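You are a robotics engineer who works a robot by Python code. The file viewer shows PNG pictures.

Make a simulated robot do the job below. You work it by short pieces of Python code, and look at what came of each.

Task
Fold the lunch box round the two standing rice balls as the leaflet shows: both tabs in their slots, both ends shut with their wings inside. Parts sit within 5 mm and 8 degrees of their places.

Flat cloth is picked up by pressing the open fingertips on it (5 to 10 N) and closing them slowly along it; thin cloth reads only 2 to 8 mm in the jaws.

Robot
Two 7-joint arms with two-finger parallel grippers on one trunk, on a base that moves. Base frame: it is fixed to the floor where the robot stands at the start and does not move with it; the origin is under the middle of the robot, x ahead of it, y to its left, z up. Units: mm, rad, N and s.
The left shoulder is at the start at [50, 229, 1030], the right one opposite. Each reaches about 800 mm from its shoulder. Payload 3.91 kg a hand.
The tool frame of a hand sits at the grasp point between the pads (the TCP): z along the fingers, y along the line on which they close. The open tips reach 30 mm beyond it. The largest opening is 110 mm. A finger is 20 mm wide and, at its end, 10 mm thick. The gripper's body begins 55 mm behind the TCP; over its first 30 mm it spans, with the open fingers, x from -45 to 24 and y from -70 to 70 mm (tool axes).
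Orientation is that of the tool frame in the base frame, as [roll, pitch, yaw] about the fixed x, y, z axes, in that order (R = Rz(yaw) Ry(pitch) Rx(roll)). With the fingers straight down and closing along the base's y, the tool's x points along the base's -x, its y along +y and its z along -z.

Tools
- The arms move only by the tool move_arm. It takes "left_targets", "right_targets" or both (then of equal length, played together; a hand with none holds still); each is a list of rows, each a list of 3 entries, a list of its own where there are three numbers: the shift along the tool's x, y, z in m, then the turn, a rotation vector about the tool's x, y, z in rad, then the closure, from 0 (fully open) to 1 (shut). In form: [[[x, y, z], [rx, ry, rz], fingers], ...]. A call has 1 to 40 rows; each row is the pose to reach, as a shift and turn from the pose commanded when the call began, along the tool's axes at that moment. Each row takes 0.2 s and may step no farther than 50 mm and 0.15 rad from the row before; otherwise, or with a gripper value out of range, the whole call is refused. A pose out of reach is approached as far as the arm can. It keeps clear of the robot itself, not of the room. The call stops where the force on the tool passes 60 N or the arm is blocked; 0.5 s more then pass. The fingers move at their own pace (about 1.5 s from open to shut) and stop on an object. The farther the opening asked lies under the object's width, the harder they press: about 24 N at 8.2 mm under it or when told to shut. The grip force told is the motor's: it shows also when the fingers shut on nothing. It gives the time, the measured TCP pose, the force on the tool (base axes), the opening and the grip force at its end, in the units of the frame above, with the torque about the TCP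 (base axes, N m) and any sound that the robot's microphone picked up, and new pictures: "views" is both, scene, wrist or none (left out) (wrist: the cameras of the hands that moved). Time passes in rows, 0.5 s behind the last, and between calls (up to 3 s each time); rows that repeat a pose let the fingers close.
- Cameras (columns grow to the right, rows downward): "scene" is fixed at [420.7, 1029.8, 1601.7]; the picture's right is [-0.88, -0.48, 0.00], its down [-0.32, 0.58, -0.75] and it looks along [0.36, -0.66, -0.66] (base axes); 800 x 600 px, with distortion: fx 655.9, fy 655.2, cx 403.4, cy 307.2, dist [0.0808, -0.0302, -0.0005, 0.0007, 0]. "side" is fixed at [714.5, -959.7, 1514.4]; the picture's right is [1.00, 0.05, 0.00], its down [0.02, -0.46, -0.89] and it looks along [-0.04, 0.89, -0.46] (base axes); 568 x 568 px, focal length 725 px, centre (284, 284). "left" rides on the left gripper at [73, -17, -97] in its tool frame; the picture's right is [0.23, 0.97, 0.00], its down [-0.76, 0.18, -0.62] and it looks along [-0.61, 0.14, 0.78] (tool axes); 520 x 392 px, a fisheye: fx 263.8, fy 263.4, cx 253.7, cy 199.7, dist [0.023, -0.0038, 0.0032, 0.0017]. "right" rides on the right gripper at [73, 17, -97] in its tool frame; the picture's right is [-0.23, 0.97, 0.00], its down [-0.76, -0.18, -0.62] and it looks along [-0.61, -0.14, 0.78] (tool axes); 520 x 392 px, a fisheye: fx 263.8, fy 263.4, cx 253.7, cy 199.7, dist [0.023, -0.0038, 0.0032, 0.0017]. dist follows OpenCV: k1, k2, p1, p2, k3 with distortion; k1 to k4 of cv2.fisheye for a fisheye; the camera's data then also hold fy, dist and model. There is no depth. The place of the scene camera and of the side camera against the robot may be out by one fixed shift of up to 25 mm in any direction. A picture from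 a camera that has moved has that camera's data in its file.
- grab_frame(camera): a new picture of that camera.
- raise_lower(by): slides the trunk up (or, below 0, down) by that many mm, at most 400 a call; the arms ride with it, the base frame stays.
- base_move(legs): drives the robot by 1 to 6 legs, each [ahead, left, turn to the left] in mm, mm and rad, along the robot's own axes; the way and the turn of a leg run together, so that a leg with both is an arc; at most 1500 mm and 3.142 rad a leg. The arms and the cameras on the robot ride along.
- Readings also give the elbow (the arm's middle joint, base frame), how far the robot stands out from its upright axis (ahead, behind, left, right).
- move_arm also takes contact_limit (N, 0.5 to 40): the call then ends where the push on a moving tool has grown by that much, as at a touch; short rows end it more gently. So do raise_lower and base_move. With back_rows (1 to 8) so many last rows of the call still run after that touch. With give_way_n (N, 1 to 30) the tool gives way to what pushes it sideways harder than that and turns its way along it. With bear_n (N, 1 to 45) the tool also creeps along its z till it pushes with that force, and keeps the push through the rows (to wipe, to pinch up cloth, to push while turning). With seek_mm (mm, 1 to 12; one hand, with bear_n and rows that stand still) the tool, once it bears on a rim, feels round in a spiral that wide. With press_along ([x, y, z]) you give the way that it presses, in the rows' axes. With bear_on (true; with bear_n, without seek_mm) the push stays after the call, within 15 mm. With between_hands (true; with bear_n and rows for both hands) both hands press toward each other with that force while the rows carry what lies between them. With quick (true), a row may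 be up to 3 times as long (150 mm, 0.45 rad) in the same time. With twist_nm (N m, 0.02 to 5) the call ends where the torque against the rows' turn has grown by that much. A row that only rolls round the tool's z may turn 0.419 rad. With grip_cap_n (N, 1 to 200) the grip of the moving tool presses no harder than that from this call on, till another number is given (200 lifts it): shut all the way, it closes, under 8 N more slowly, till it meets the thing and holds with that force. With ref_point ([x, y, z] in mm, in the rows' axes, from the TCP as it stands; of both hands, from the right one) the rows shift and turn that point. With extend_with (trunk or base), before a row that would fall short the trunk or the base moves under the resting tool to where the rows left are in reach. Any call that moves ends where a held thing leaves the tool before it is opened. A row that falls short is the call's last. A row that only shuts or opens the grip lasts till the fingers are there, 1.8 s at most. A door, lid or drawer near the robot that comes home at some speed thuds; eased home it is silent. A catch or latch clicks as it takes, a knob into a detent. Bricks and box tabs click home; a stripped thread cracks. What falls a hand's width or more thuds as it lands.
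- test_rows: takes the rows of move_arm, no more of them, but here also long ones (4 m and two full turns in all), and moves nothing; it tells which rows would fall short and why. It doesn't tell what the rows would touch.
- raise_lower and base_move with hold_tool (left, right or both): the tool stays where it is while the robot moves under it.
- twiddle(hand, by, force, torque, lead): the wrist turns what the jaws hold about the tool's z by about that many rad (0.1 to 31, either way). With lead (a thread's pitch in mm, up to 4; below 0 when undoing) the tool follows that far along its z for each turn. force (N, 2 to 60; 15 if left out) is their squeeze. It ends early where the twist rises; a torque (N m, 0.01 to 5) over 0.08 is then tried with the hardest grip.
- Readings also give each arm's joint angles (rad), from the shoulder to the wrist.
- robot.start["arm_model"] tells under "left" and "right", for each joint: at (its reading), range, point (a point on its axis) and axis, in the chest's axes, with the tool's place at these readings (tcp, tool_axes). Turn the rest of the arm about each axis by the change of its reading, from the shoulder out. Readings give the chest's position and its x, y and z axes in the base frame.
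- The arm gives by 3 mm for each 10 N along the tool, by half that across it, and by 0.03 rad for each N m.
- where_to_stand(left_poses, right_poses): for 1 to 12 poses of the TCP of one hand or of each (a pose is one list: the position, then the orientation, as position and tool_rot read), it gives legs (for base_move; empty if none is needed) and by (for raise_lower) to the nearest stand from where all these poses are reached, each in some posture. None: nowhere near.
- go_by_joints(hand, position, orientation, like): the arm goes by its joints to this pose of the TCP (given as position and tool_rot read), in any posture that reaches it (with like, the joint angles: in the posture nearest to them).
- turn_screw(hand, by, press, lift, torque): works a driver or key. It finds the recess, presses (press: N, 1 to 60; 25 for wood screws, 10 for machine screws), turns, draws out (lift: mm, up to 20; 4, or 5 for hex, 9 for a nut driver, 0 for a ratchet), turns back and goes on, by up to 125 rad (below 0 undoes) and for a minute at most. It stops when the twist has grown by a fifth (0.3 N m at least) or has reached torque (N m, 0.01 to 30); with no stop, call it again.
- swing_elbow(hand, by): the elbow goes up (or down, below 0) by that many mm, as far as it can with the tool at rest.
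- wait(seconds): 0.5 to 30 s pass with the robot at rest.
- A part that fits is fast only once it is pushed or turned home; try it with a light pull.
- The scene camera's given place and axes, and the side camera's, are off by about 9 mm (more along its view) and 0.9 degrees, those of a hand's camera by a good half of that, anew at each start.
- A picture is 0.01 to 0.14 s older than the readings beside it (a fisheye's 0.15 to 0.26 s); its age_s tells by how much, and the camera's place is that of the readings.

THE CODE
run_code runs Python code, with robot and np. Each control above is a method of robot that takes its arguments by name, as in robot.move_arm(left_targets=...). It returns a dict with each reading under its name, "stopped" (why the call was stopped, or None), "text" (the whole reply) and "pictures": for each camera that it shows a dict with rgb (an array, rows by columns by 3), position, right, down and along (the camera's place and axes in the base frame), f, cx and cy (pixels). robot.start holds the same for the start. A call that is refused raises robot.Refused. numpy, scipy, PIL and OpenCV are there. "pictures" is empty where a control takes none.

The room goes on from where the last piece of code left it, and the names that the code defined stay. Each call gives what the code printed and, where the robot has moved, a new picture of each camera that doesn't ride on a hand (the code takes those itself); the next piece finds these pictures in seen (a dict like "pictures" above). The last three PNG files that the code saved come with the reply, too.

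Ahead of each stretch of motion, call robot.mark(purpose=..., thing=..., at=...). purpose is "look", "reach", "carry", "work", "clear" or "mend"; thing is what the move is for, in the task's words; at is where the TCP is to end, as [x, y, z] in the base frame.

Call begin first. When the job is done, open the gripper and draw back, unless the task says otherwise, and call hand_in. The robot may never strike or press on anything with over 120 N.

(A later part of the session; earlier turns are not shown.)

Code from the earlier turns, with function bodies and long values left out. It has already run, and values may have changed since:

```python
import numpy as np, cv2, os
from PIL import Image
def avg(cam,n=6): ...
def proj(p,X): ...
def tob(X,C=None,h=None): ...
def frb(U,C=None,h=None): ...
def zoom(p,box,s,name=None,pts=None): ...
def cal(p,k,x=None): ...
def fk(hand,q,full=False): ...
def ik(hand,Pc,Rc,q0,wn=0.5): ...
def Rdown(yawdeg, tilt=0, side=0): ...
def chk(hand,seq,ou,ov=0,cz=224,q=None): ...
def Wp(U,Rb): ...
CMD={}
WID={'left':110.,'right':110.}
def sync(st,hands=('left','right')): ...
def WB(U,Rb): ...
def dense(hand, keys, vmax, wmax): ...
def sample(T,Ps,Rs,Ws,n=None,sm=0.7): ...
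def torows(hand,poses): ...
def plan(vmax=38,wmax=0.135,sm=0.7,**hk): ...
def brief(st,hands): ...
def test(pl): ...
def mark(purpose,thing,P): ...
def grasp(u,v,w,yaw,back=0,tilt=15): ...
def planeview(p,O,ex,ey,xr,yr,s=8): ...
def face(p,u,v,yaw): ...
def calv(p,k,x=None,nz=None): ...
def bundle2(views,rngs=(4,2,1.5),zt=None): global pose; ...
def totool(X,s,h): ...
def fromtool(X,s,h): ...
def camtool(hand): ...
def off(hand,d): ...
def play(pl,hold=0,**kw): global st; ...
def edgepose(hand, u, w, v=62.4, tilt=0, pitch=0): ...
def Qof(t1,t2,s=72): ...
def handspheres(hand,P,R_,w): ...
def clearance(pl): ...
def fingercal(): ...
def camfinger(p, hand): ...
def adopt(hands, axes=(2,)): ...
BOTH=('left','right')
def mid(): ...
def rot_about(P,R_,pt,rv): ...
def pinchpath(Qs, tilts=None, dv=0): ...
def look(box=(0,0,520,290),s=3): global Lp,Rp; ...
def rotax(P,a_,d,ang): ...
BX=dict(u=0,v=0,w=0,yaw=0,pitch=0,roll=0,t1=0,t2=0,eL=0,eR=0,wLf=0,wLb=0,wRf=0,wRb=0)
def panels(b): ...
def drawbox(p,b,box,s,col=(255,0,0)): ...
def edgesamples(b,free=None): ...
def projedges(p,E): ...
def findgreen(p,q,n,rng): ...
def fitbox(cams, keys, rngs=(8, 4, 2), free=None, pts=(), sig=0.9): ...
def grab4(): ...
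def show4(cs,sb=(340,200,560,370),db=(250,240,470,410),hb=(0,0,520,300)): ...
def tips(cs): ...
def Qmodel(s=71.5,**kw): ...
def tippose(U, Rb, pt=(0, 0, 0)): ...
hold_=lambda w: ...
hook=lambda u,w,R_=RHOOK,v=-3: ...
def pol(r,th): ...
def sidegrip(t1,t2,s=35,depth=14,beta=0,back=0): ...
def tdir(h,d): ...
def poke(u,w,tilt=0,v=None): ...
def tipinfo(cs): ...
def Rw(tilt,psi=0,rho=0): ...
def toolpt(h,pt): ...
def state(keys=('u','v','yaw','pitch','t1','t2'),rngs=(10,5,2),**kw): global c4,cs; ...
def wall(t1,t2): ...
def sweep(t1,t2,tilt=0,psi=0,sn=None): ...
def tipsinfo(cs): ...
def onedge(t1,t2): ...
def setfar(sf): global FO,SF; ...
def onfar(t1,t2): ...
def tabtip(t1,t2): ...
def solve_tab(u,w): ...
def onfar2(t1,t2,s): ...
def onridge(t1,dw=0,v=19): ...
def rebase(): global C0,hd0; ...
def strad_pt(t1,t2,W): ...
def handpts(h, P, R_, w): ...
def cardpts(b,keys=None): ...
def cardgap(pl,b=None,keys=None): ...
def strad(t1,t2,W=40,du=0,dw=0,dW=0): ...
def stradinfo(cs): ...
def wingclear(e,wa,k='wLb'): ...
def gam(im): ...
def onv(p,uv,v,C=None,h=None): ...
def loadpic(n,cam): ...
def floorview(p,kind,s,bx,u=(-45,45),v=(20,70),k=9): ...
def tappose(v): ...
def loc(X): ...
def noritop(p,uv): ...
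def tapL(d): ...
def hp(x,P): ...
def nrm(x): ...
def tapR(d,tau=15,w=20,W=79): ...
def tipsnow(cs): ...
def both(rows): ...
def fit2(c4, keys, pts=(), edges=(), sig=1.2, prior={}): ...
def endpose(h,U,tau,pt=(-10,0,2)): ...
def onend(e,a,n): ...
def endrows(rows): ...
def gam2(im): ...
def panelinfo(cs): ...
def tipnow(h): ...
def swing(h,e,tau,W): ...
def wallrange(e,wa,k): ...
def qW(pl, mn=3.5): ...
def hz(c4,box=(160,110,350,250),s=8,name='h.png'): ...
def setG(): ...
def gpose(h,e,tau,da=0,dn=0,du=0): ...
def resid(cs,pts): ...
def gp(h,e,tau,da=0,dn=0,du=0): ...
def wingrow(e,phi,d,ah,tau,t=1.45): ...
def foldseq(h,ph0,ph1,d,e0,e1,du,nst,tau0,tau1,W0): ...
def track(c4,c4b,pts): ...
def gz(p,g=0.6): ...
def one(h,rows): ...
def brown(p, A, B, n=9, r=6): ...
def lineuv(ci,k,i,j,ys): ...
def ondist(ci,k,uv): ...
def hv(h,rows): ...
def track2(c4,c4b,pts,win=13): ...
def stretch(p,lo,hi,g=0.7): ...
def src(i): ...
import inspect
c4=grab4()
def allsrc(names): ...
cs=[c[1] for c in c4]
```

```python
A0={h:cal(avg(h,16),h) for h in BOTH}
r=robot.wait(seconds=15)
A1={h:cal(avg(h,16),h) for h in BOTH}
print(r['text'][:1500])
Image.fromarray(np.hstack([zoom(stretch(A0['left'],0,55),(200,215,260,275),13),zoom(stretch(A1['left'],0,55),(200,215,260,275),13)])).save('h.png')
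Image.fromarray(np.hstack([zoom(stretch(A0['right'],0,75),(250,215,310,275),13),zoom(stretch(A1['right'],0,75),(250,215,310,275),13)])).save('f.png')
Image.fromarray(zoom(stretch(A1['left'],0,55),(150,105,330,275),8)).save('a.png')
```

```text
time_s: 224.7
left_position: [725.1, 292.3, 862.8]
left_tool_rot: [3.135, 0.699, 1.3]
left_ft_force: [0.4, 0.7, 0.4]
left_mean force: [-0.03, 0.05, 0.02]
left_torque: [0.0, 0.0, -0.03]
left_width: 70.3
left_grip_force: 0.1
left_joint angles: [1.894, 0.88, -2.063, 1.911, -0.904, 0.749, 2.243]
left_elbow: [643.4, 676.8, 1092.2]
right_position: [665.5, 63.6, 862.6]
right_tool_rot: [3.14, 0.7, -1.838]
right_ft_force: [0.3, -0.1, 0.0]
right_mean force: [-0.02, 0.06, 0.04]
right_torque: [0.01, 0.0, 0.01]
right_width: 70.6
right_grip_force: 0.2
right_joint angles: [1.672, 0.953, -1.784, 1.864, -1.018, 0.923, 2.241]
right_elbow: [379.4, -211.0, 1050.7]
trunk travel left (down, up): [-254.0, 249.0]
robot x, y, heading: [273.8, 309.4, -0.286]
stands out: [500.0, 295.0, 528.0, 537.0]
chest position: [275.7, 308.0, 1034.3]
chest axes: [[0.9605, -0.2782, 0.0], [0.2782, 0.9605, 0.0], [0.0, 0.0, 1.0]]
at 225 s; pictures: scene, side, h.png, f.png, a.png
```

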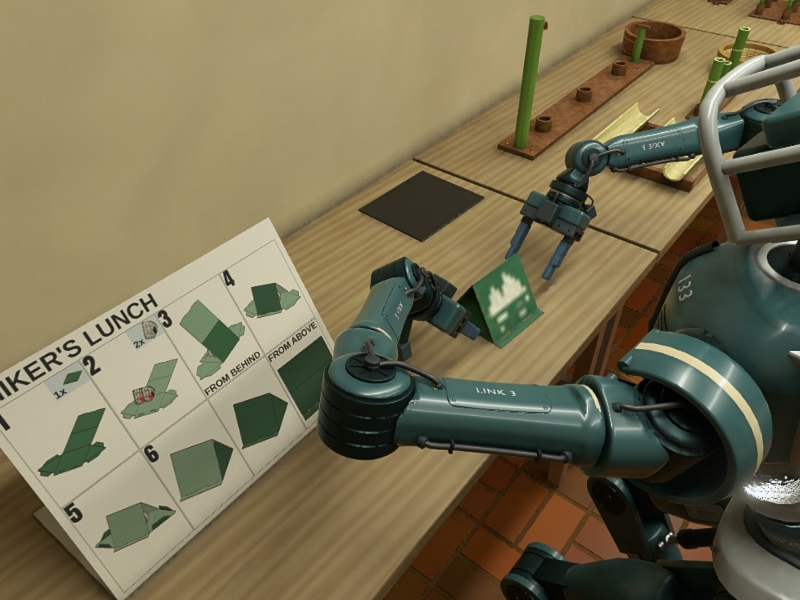

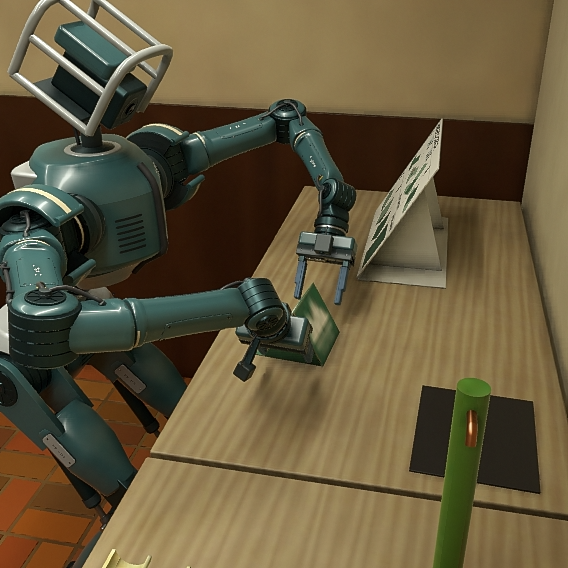

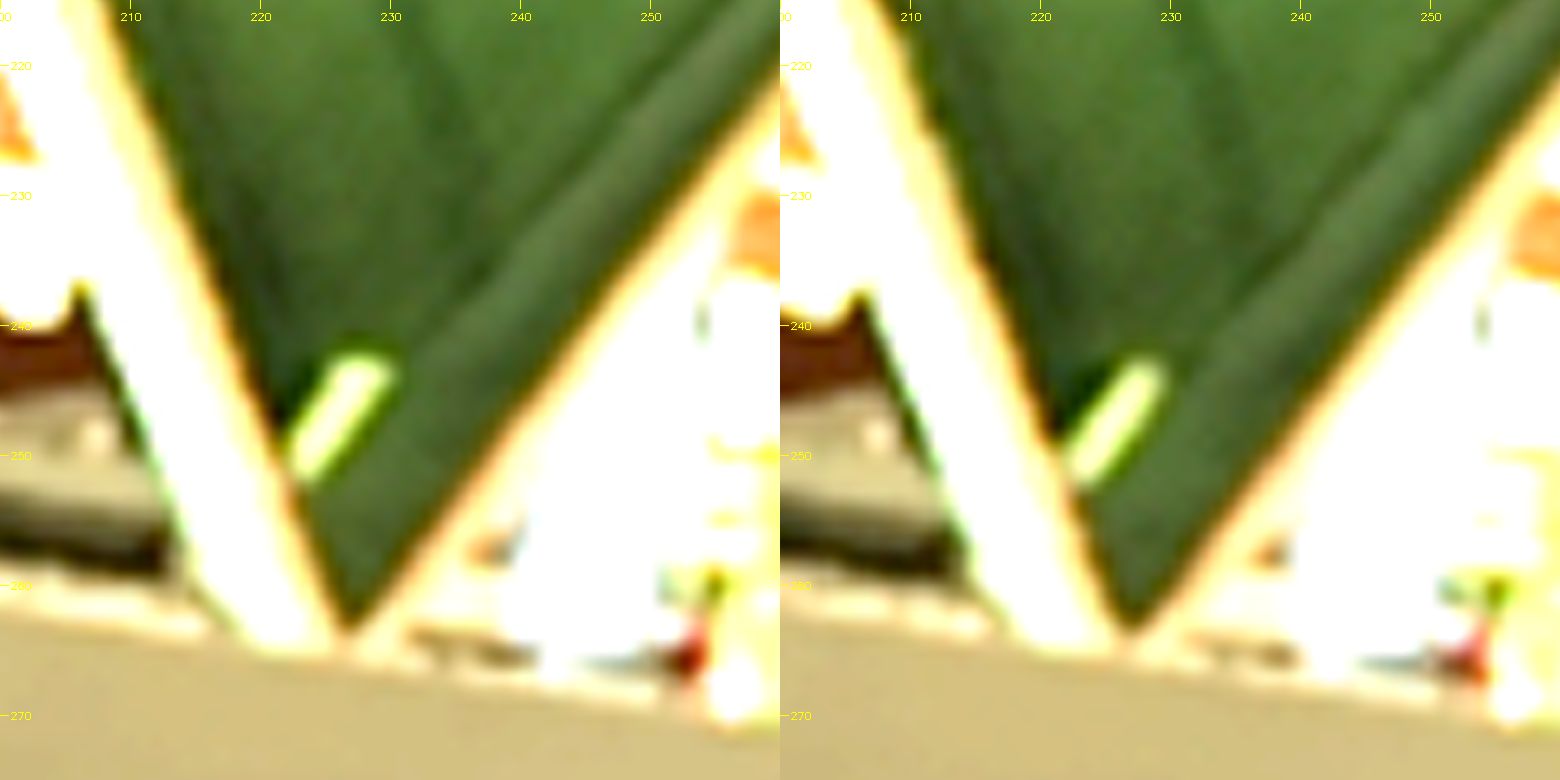

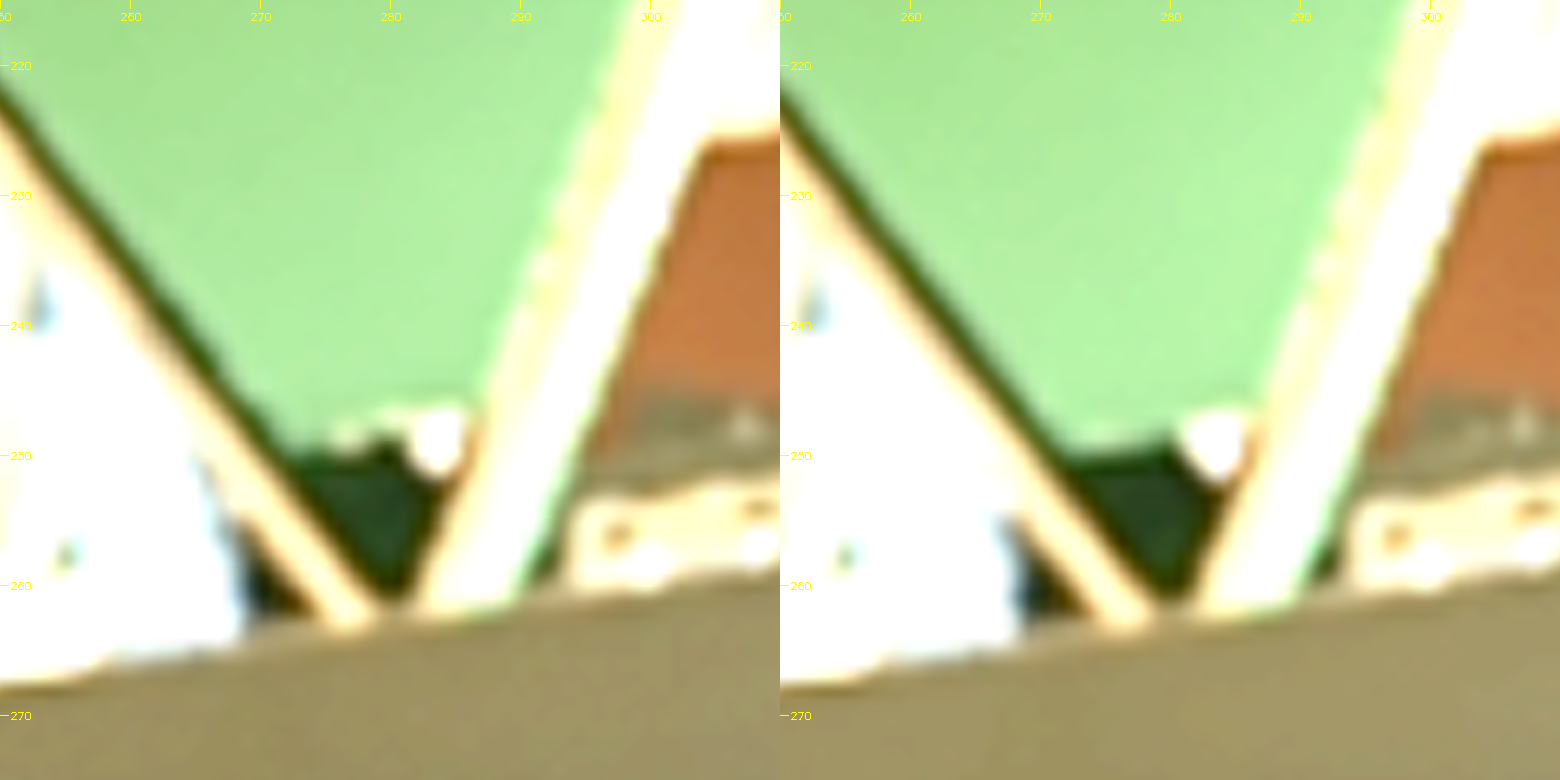

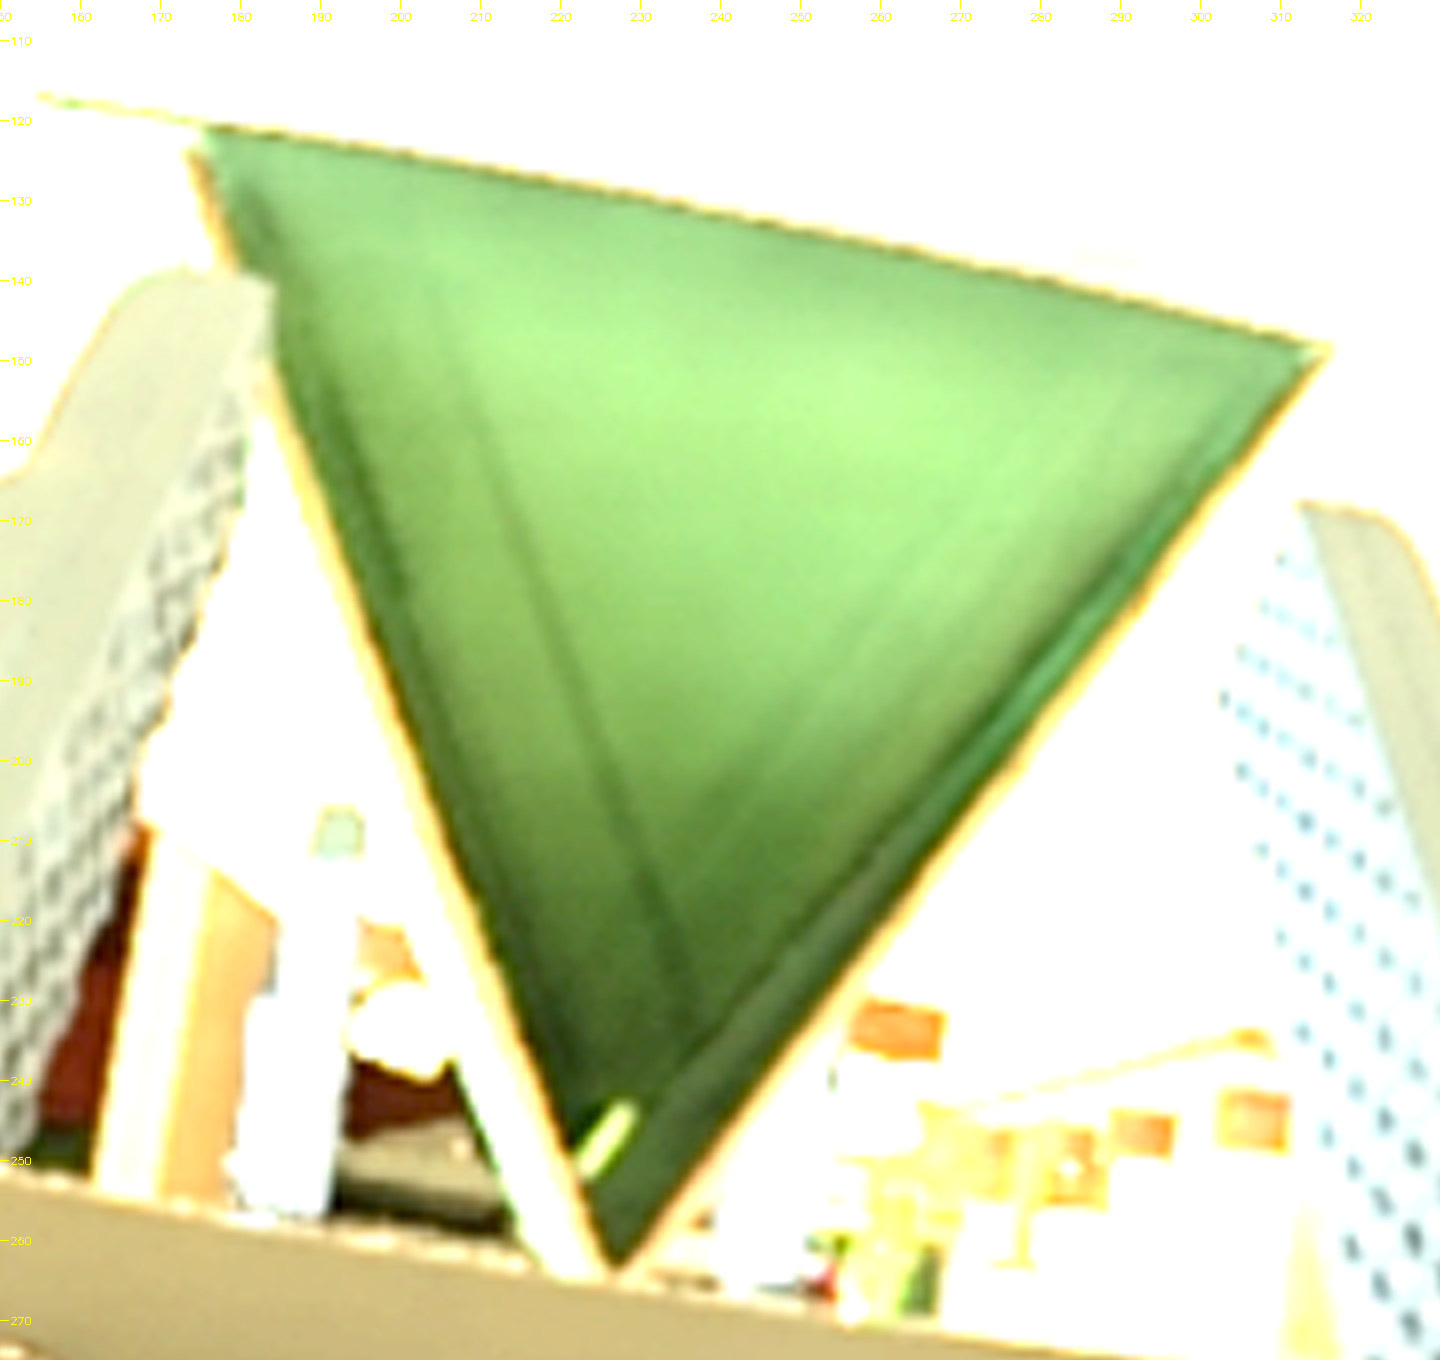

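```python
for e in (90,95,98,100,105,108,110,112):
    pn=panels({**BX,'eL':e,'eR':e}); print(e,proj(A1['left'],frb(pn['endL'][[3,4]])).round(1).tolist(),proj(A1['right'],frb(pn['endR'][[3,4]])).round(1).tolist())
np.set_printoptions(linewidth=200)
for A in (A0,A1):
    g=A['left']['rgb'].astype(float)[...,1]
    print(g[238:255,220:233].round().astype(int))
def lk(a,b,uv,win=15):
    g=[cv2.cvtColor(x['rgb'].astype(np.uint8),cv2.COLOR_RGB2GRAY) for x in(a,b)]
    Q,ok,er=cv2.calcOpticalFlowPyrLK(g[0],g[1],np.array([uv],np.float32),None,winSize=(win,win),maxLevel=1); return (Q[0]-uv).round(2)
print(lk(A0['left'],A1['left'],np.array([(154,117),(317,148),(226,263),(175,122),(228,243),(200,235),(262,232)],float)))
print(A0['left']['position'],A1['left']['position'])
```

```text
90 [[224.2, 247.6], [239.2, 249.9]] [[285.1, 247.3], [269.7, 249.8]]
95 [[223.6, 247.2], [238.0, 249.4]] [[285.7, 246.9], [270.9, 249.2]]
98 [[223.3, 246.6], [237.4, 248.8]] [[286.0, 246.2], [271.5, 248.5]]
100 [[223.1, 246.0], [237.0, 248.1]] [[286.1, 245.6], [271.9, 247.9]]
105 [[222.9, 244.0], [236.3, 246.1]] [[286.3, 243.5], [272.7, 245.7]]
108 [[222.8, 242.5], [235.9, 244.6]] [[286.4, 242.0], [273.0, 244.1]]
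110 [[222.8, 241.4], [235.7, 243.4]] [[286.4, 240.8], [273.2, 243.0]]
112 [[222.8, 240.2], [235.5, 242.2]] [[286.4, 239.6], [273.4, 241.7]]
[[ 8  7  8 10 10 11 11 12 13 13 13 14 14]
 [ 8  8  8 10 11 12 12 13 13 13 14 15 15]
 [ 8  9  9 10 11 12 13 12 13 13 14 15 14]
 [ 7  9 10 10 11 13 13 12 13 14 14 14 13]
 [ 7  9 10 10 11 14 18 22 23 19 15 14 14]
 [ 6  8  9  8  9 20 40 56 55 43 26 16 16]
 [ 5  8  8  7  9 31 66 90 84 61 34 18 16]
 [ 6  6  6  6 16 44 81 96 77 45 23 16 16]
 [13  4  5 11 35 69 94 89 59 28 16 16 16]
 [21  3  5 23 56 87 92 66 36 19 16 17 16]
 [33 10 15 46 78 94 77 43 20 16 17 17 16]
 [45 20 27 64 90 85 54 27 17 17 17 17 15]
 [56 30 34 66 80 58 30 18 17 17 17 16 16]
 [67 43 36 53 58 35 18 17 18 17 17 16 16]
 [74 54 35 33 33 21 18 18 18 17 16 16 15]
 [77 57 33 19 19 17 17 17 17 16 16 15 15]
 [81 62 35 17 16 16 16 16 16 15 15 14 13]]
[[ 8  7  8  9 11 11 11 12 13 13 13 13 14]
 [ 8  8  8 10 11 12 12 12 13 13 13 14 14]
 [ 8  9  9 10 11 13 13 13 13 13 14 14 14]
 [ 8  9 10 11 12 14 14 13 14 14 14 15 14]
 [ 8 10 10 11 13 14 14 16 17 16 14 13 13]
 [ 7  9 10 10 10 10 17 31 34 26 16 12 13]
 [ 6  8  8  7  6 10 31 54 54 38 19 13 15]
 [ 6  8  7  6  7 24 54 73 62 38 20 16 16]
 [12  6  6  6 19 48 76 77 54 27 17 17 17]
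 [16  4  6 16 44 76 87 68 39 20 17 18 17]
 [21  5 11 31 64 89 77 49 27 18 18 18 17]
 [36 19 27 51 76 84 56 29 19 18 18 17 16]
 [57 37 42 67 80 68 36 19 18 18 18 17 17]
 [68 48 45 63 65 41 21 17 18 18 18 17 17]
 [70 53 40 40 37 22 17 18 18 18 17 17 17]
 [73 56 35 21 18 17 17 18 18 17 17 16 15]
 [81 63 36 16 14 16 17 16 16 16 16 16 14]]
[[-0.05  0.26]
 [ 0.03  0.35]
 [-0.01  0.27]
 [ 0.03  0.23]
 [-0.19  0.75]
 [ 0.05  0.29]
 [ 0.11  0.21]]
[742.38 413.05 890.6 ] [742.29 412.85 890.6 ]
at 225 s; pictures: none, as the robot has not moved
```

```python
import time
S1=calv(avg('scene',12),'scene')
t0=time.time(); r=robot.wait(seconds=30); print('wall',time.time()-t0)
A2={h:cal(avg(h,16),h) for h in BOTH}; S2=calv(avg('scene',12),'scene')
P=np.array([(154,117),(317,148),(226,263),(175,122),(228,243),(200,235),(262,232)],float)
print(lk(A1['left'],A2['left'],P))
print(A2['left']['rgb'].astype(float)[238:255,220:233,1].round().astype(int))
Image.fromarray(np.hstack([zoom(stretch(A['left'],0,40),(210,220,250,270),13) for A in(A0,A1,A2)])).save('h.png')
Image.fromarray(np.hstack([zoom(stretch(S,0,60),(450,278,500,345),15) for S in(S1,S2)])).save('f.png')
print(lk(A1['right'],A2['right'],np.array([(188,146),(354,113),(277,250),(280,262)],float)))
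```

```text
wall 7.5411717891693115
[[-0.14 -0.03]
 [ 0.09 -0.04]
 [-0.06 -0.05]
 [-0.13 -0.04]
 [-0.02  0.04]
 [-0.   -0.  ]
 [ 0.04 -0.  ]]
[[ 7  7  7  9 10 11 11 12 12 12 13 13 13]
 [ 8  8  7  9 10 11 11 12 13 12 12 13 14]
 [ 8  8  9 10 11 12 12 13 13 12 13 14 14]
 [ 8  9  9 11 12 13 13 13 13 13 14 14 13]
 [ 7  9 10 11 12 13 13 16 17 15 13 13 12]
 [ 7  9  9 10  9 10 17 31 34 26 15 11 12]
 [ 6  9  8  8  7 11 31 54 54 38 19 12 14]
 [ 7  7  7  6  7 24 54 73 62 37 19 15 16]
 [12  6  6  7 19 48 76 77 53 27 17 17 17]
 [15  4  5 15 43 75 86 68 40 20 17 18 17]
 [20  4  9 30 62 88 76 49 26 17 17 17 17]
 [34 17 24 49 74 83 55 29 18 17 18 17 16]
 [54 34 40 66 79 66 36 18 17 18 18 17 16]
 [67 46 44 63 66 41 20 17 17 18 18 17 17]
 [68 52 40 40 37 22 16 18 18 18 17 16 16]
 [71 55 34 21 19 17 17 17 17 17 16 16 15]
 [79 61 35 16 15 16 16 17 16 16 15 15 14]]
[[-0.11 -0.05]
 [ 0.13 -0.06]
 [ 0.02 -0.01]
 [ 0.02  0.01]]
at 255 s; pictures: scene, side, h.png, f.png
```

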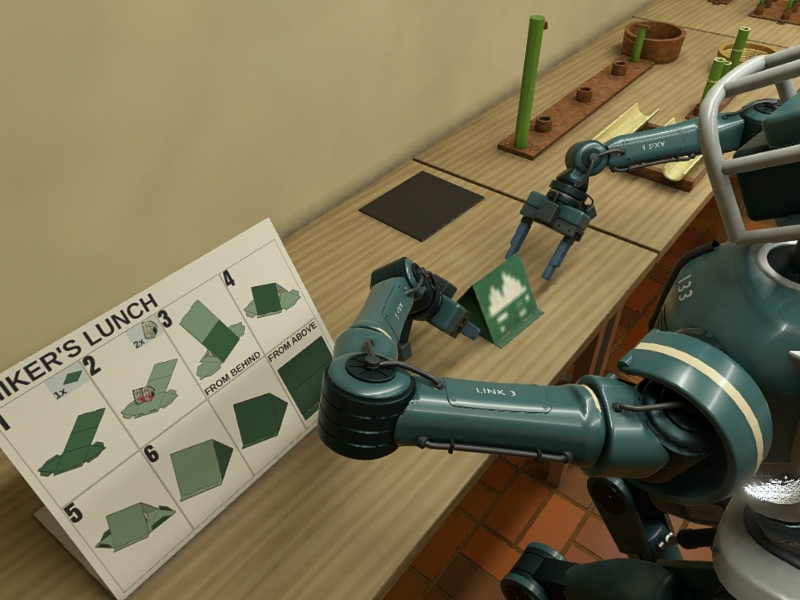

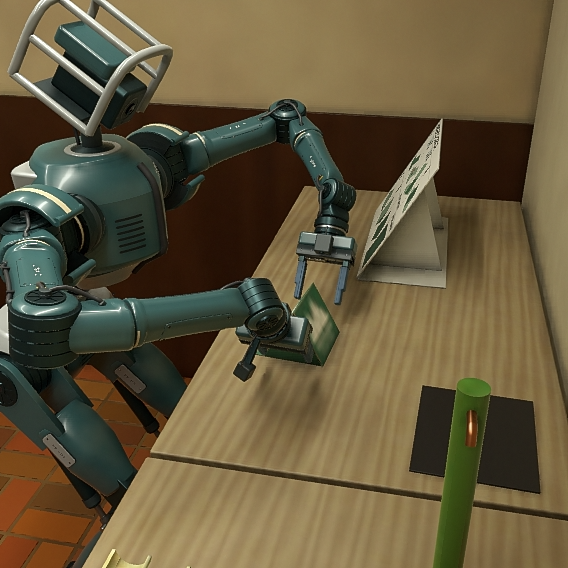

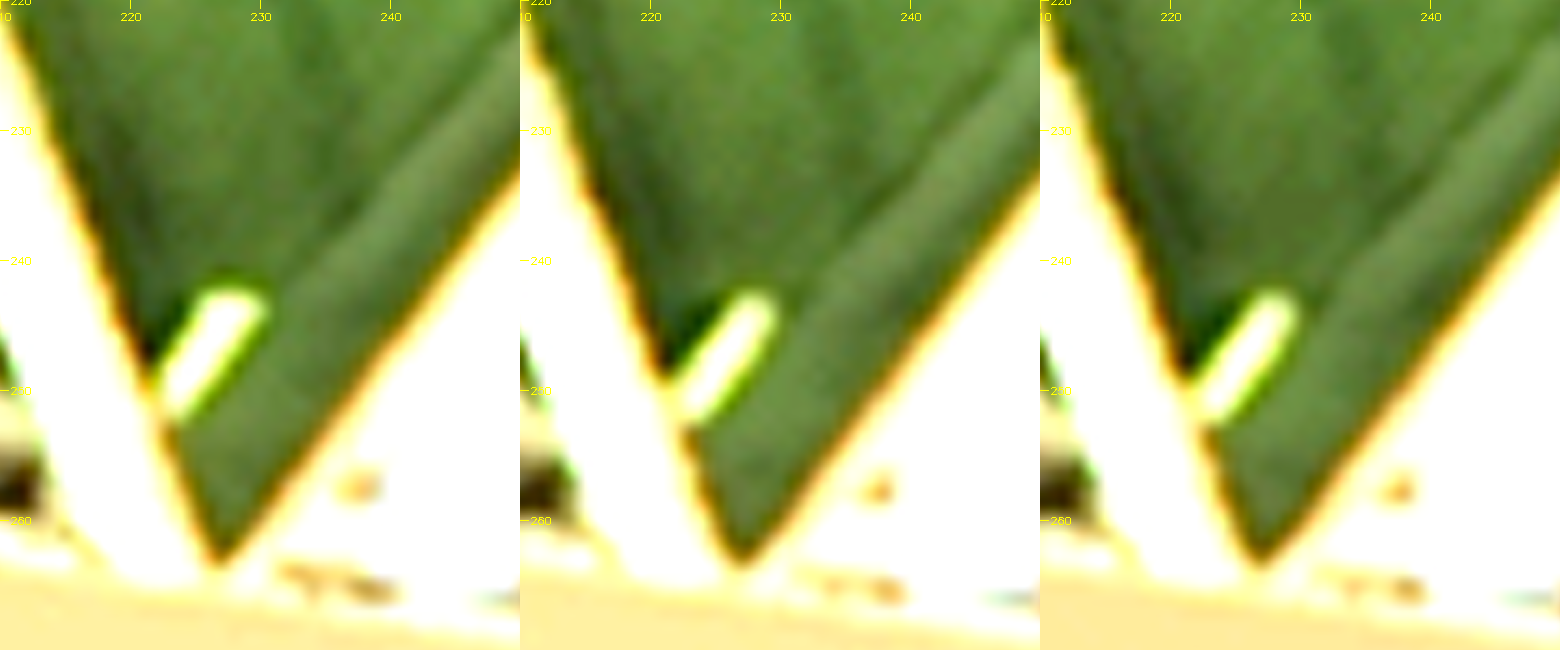

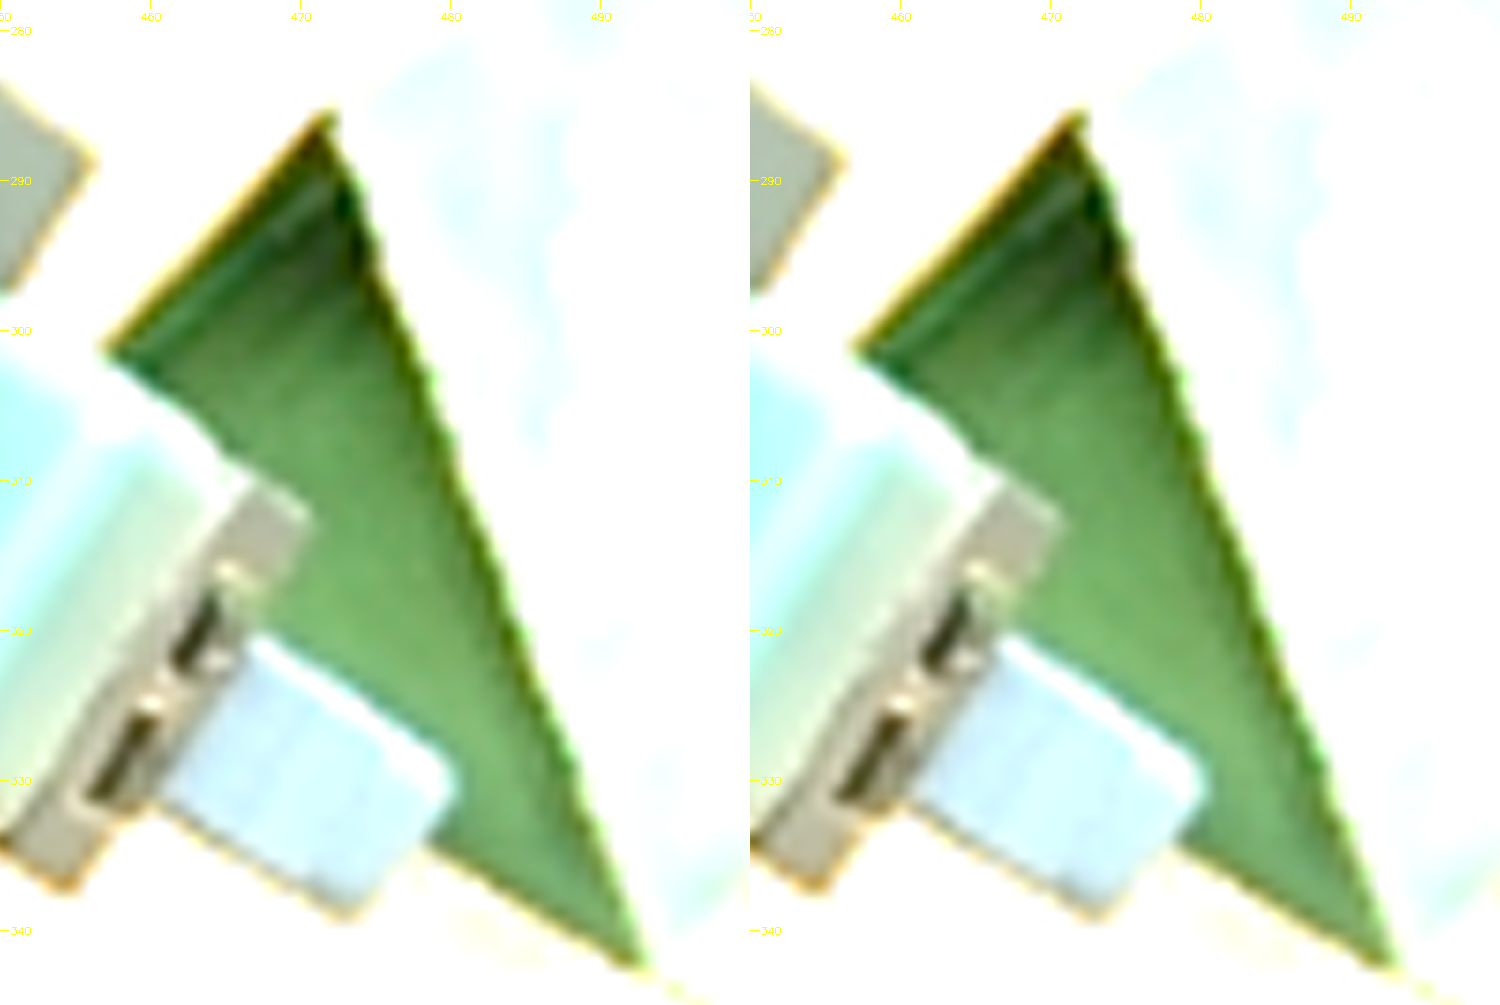

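```python
rebase()
def tp(U,Rb,pt=(0,0)): return tippose([U[0],U[1],U[2]-2],Rb,(pt[0],pt[1],2))
def tnow(h,pt): return toolpt(h,(pt[0],pt[1],2))+[0,0,2]
RFL=Rdown(-180,1.5); RST=Rdown(270,45); VS=28
M,sb,sf=strad_pt(120,120,15); print(M,sb,sf)
print(tnow('left',(10,0)),tnow('right',(10,0)))
kr=[(*tp([-30,-112,48],Rdown(-252,32),(10,0)),72),(*tp([-78,-72,45],Rdown(-215,16),(10,0)),74),(*tp([-76,-22,28],Rdown(-186,4),(10,0)),76),(*tp([-61,-8,7],RFL,(10,0)),76,0.4)]
kl=[(*tp([0,92,62],Rdown(270,41),(10,0)),62),(*tp([0,66,92],Rdown(270,43),(10,0)),42),(*tp([0.5,40,95],RST,(10,0)),26),(*tp([M[0]+0.5,VS,M[2]+1],RST,(10,0)),24,0.25)]
pl=plan(24,left=kl,right=kr)
test(pl); o=clearance(pl); print(o[:,0].round()); cardgap(pl)
print([round(float(x[2])) for x in pl['left']])
plgo=pl
```

```text
C0 [696.02 177.46 802.41] hd -14.940635918944485
[ 0.4   0.   85.04] 13.700961894323337 13.700961894323342
[  0.49 107.1   33.14] [  -0.31 -107.54   33.14]
18 rows: every row is in reach
hand-hand 11.0 17 leaflet 83.0 0 table 65.0 q {'left': array([ 1.93,  0.72, -1.98,  1.88, -0.83,  0.68,  2.38]), 'right': array([ 1.79,  0.32, -1.82,  1.9 , -1.4 ,  1.34,  1.5 ])}
[186. 180. 172. 162. 145. 126. 110.  92.  66.  42.  25.  17.  17.  16.  13.  11.  11.  11.]
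left card gap [30. 27. 24. 22. 20. 19. 18. 15. 13. 11. 10.  9.  8.  7.  6.  5.  5.  5.]
right card gap [30. 27. 22. 15.  5.  0.  0.  0.  8. 16. 20. 23. 25. 23. 16. 10.  7.  6.]
[70, 68, 65, 63, 58, 53, 47, 42, 36, 29, 26, 26, 25, 25, 24, 24, 24, 24]
at 255 s; pictures: scene, side
```

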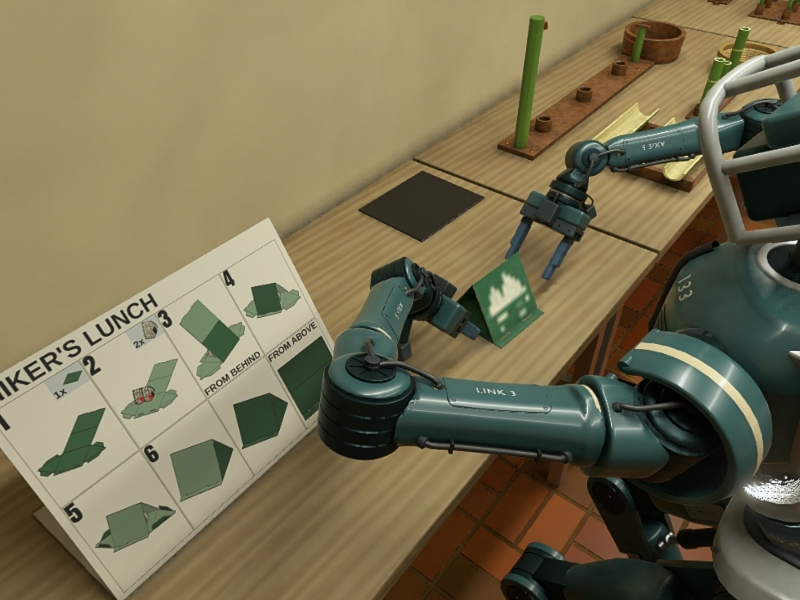

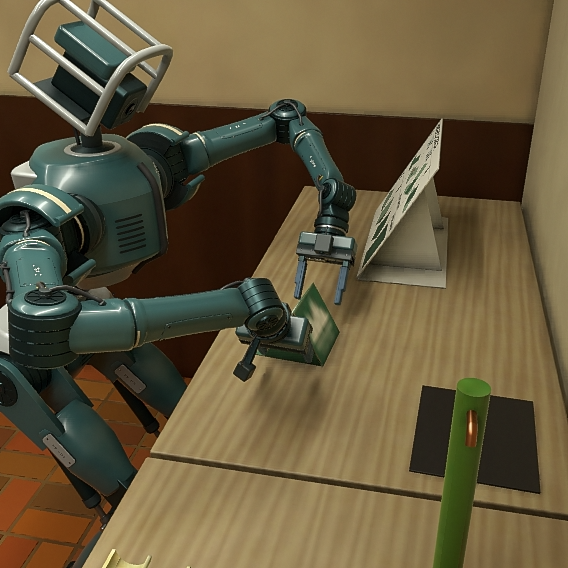

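```python
kr=[(*tp([-48,-122,46],Rdown(-254,33),(10,0)),72),(*tp([-98,-88,44],Rdown(-220,17),(10,0)),74),(*tp([-88,-28,28],Rdown(-188,4),(10,0)),76),(*tp([-70,-11,14],RFL,(10,0)),76,0.8),(*tp([-61,-10,7],RFL,(10,0)),76,0.3)]
VS=32
kl=[(*tp([0,92,62],Rdown(270,41),(10,0)),62),(*tp([0,68,92],Rdown(270,43),(10,0)),42),(*tp([0.5,44,95],RST,(10,0)),26),(*tp([M[0]+0.5,VS,M[2]+1],RST,(10,0)),24,0.25)]
pl=plan(26,left=kl,right=kr)
test(pl); o=clearance(pl); print(o[:,0].round()); cardgap(pl)
def hh(L,R_):
    (c1,r1),(c2,r2)=handspheres('left',*L),handspheres('right',*R_); D=np.linalg.norm(c1[:,None]-c2[None],axis=2)-r1[:,None]-r2[None]; i,j=np.unravel_index(D.argmin(),D.shape)
    a,b=handpts('left',*L),handpts('right',*R_); E=np.linalg.norm(a[:,None]-b[None],axis=2); k,l=np.unravel_index(E.argmin(),E.shape)
    print('sph',D.min().round(),tob(c1[i]).round(),r1[i],tob(c2[j]).round(),r2[j],'pts',E.min().round(),a[k].round(),b[l].round())
hh(pl['left'][-1],pl['right'][-1])
def lstr(t1,t2,W=40,du=0,dw=0,dW=0):
    M=strad_pt(t1,t2,W)[0]; return (*tp(np.array([M[0]+du,VS,M[2]+dw])+DL,RST,(10,0)),W+dW)
DL=np.zeros(3)
Rf=(*tp([-60,-10,1.5],RFL,(10,0)),76)
for t in ((120,120),(110,118)): hh(lstr(*t),Rf)
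plgo=pl; print([round(float(x[2])) for x in pl['left']])
```

```text
17 rows: every row is in reach
hand-hand 11.0 16 leaflet 83.0 0 table 65.0 q {'left': array([ 1.93,  0.73, -1.98,  1.89, -0.83,  0.68,  2.37]), 'right': array([ 1.79,  0.33, -1.82,  1.9 , -1.4 ,  1.34,  1.5 ])}
[187. 184. 181. 167. 149. 133. 119.  94.  69.  49.  36.  30.  26.  20.  14.  12.  11.]
left card gap [30. 27. 24. 22. 20. 19. 17. 14. 12. 10.  9.  8.  7.  6.  5.  5.  5.]
right card gap [31. 31. 30. 23. 14. 14. 16. 21. 29. 33. 34. 31. 24. 15.  9.  7.  6.]
sph 11.0 [-18.  46. 112.] 12 [-68.  40. 105.] 28 pts 20.0 [-25.  53. 119.] [-44.  60. 120.]
sph 2.0 [-27.  46.  90.] 12 [-67.  40. 100.] 28 pts 5.0 [-40.  60. 118.] [-43.  60. 114.]
sph 10.0 [-17.  46. 101.] 12 [-67.  40. 100.] 28 pts 17.0 [-30.  67. 122.] [-43.  60. 114.]
[70, 67, 65, 62, 56, 51, 45, 39, 32, 26, 26, 25, 25, 25, 24, 24, 24]
at 255 s; pictures: scene, side
```

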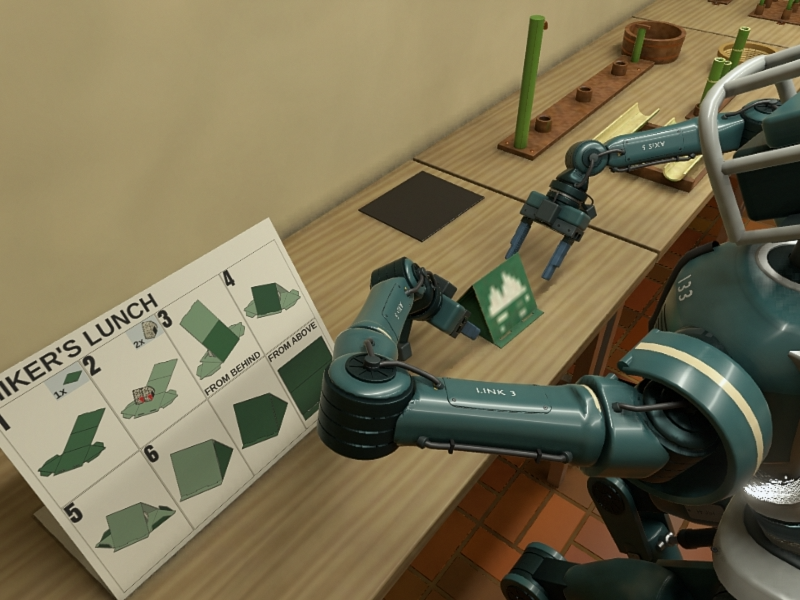

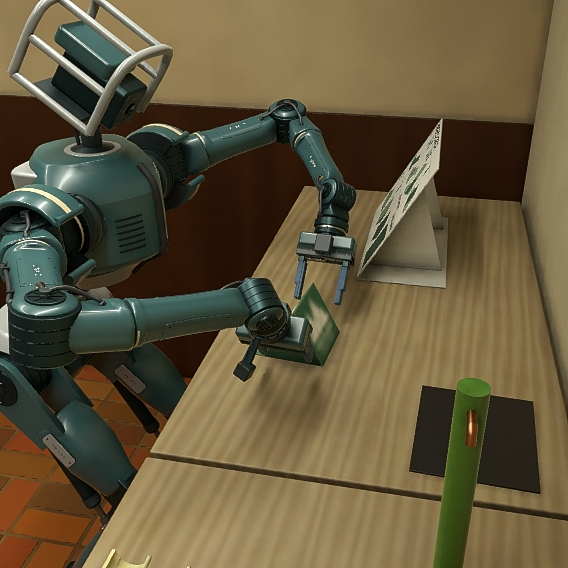

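```python
RST=Rdown(270,54); VS=34; VF=-14; WF=74
kr=[(*tp([-48,-122,46],Rdown(-254,33),(10,0)),WF),(*tp([-98,-90,44],Rdown(-220,17),(10,0)),WF),(*tp([-88,-32,28],Rdown(-188,4),(10,0)),WF),(*tp([-70,VF-1,14],RFL,(10,0)),WF,0.8),(*tp([-61,VF,7],RFL,(10,0)),WF,0.3)]
kl=[(*tp([0,92,62],Rdown(270,43),(10,0)),62),(*tp([0,70,92],Rdown(270,49),(10,0)),42),(*tp([0.5,46,95],RST,(10,0)),28),(*tp([M[0]+1.5,VS,M[2]+0.5],RST,(10,0)),24,0.25)]
pl=qW(plan(26,left=kl,right=kr))
test(pl); o=clearance(pl); print(o[:,0].round()); cardgap(pl)
hh(pl['left'][-1],pl['right'][-1])
Rf=(*tp([-60,VF,1.5],RFL,(10,0)),WF)
for t in ((120,120),(110,118)): hh(lstr(*t),Rf)
plgo=pl; print([round(float(x[2])) for x in pl['left']],[round(float(x[2])) for x in pl['right']])
p2={'left':[pl['left'][-1],lstr(110,118),lstr(120,120,dw=-2)],'right':[pl['right'][-1],Rf,Rf]}; test(p2); clearance(p2);
```

```text
17 rows: every row is in reach
hand-hand 12.0 16 leaflet 83.0 0 table 64.0 q {'left': array([ 1.81,  0.82, -1.91,  1.9 , -0.73,  0.63,  2.19]), 'right': array([ 1.79,  0.34, -1.82,  1.91, -1.41,  1.34,  1.5 ])}
[187. 185. 182. 168. 151. 135. 123.  97.  73.  53.  40.  33.  27.  20.  14.  12.  12.]
left card gap [30. 28. 24. 23. 21. 20. 18. 14. 12. 10.  9.  8.  7.  7.  6.  4.  3.]
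right card gap [31. 31. 30. 23. 14. 14. 16. 21. 29. 33. 34. 31. 24. 15.  9.  7.  6.]
sph 12.0 [-17.  36.  98.] 12 [-68.  36. 105.] 28 pts 20.0 [-24.  55. 123.] [-44.  56. 120.]
sph 6.0 [-27.  52.  87.] 12 [-67.  36. 100.] 28 pts 14.0 [-34.  60.  93.] [-44.  56.  84.]
sph 12.0 [-17.  36.  86.] 12 [-67.  36. 100.] 28 pts 19.0 [-24.  55. 112.] [-43.  56. 114.]
[70, 70, 65, 65, 56, 50, 44, 38, 32, 28, 28, 28, 28, 28, 28, 24, 24] [70, 70, 70, 74, 74, 74, 74, 74, 74, 74, 74, 74, 74, 74, 74, 74, 74]
3 rows: every row is in reach
hand-hand 6.0 2 leaflet 112.0 1 table 55.0 q {'left': array([ 1.75,  0.82, -1.91,  1.9 , -0.76,  0.59,  2.17]), 'right': array([ 1.83,  0.32, -1.89,  1.9 , -1.38,  1.28,  1.49])}
at 255 s; pictures: scene, side
```

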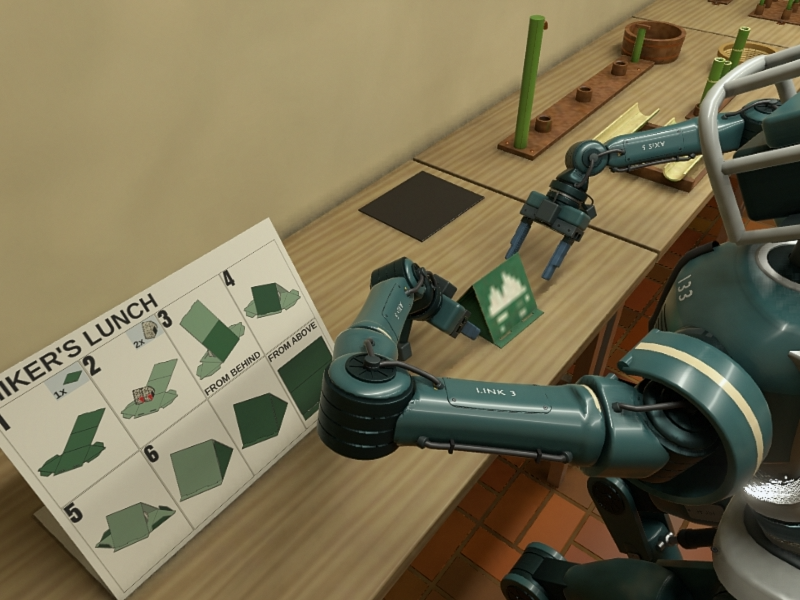

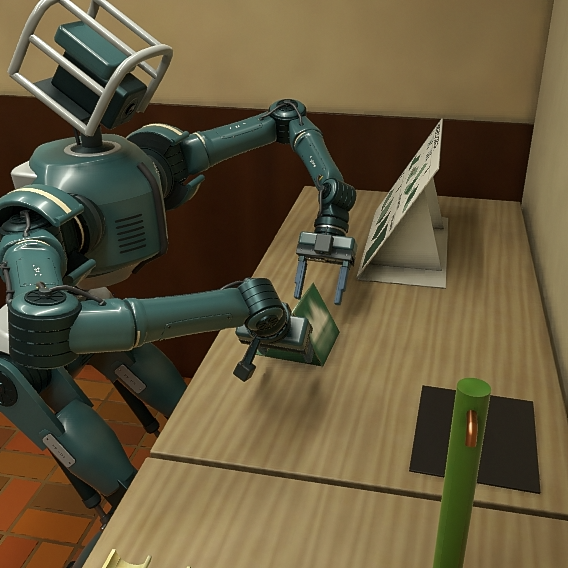

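```python
mark('mend','flange and ridge of the lunch box, to free the overbent left end',plgo['left'][-1][0])
play(plgo,hold=2)
c4=grab4(); cs=[c[1] for c in c4]
show4(cs,hb=(0,0,520,330))
```

```text
t=258.7 stopped=None
 left: box [  0.98  52.88 108.79] err [-0.92  0.49 -0.48] rot [-0.   -0.2   0.44] F [-0.08  0.7   0.9 ] w 24.1 g 0.0 q [ 1.8   0.82 -1.9   1.9  -0.74  0.62  2.19]
 right: box [-70.   -12.74  35.49] err [0.21 1.26 0.24] rot [0.16 0.41 0.3 ] F [ 0.32 -0.02 -0.4 ] w 74.2 g 0.0 q [ 1.78  0.35 -1.82  1.92 -1.42  1.34  1.51]
 # left_mean force: [-0.05, -0.05, 0.23]
 # right_mean force: [-0.49, -0.07, -0.01]
 # left joints allow a turn about the tool's z of: [5.585, -1.571]
 # right joints allow a turn about the tool's z of: [2.094, -4.363]
at 259 s; pictures: scene, side, f.png, h.png
```

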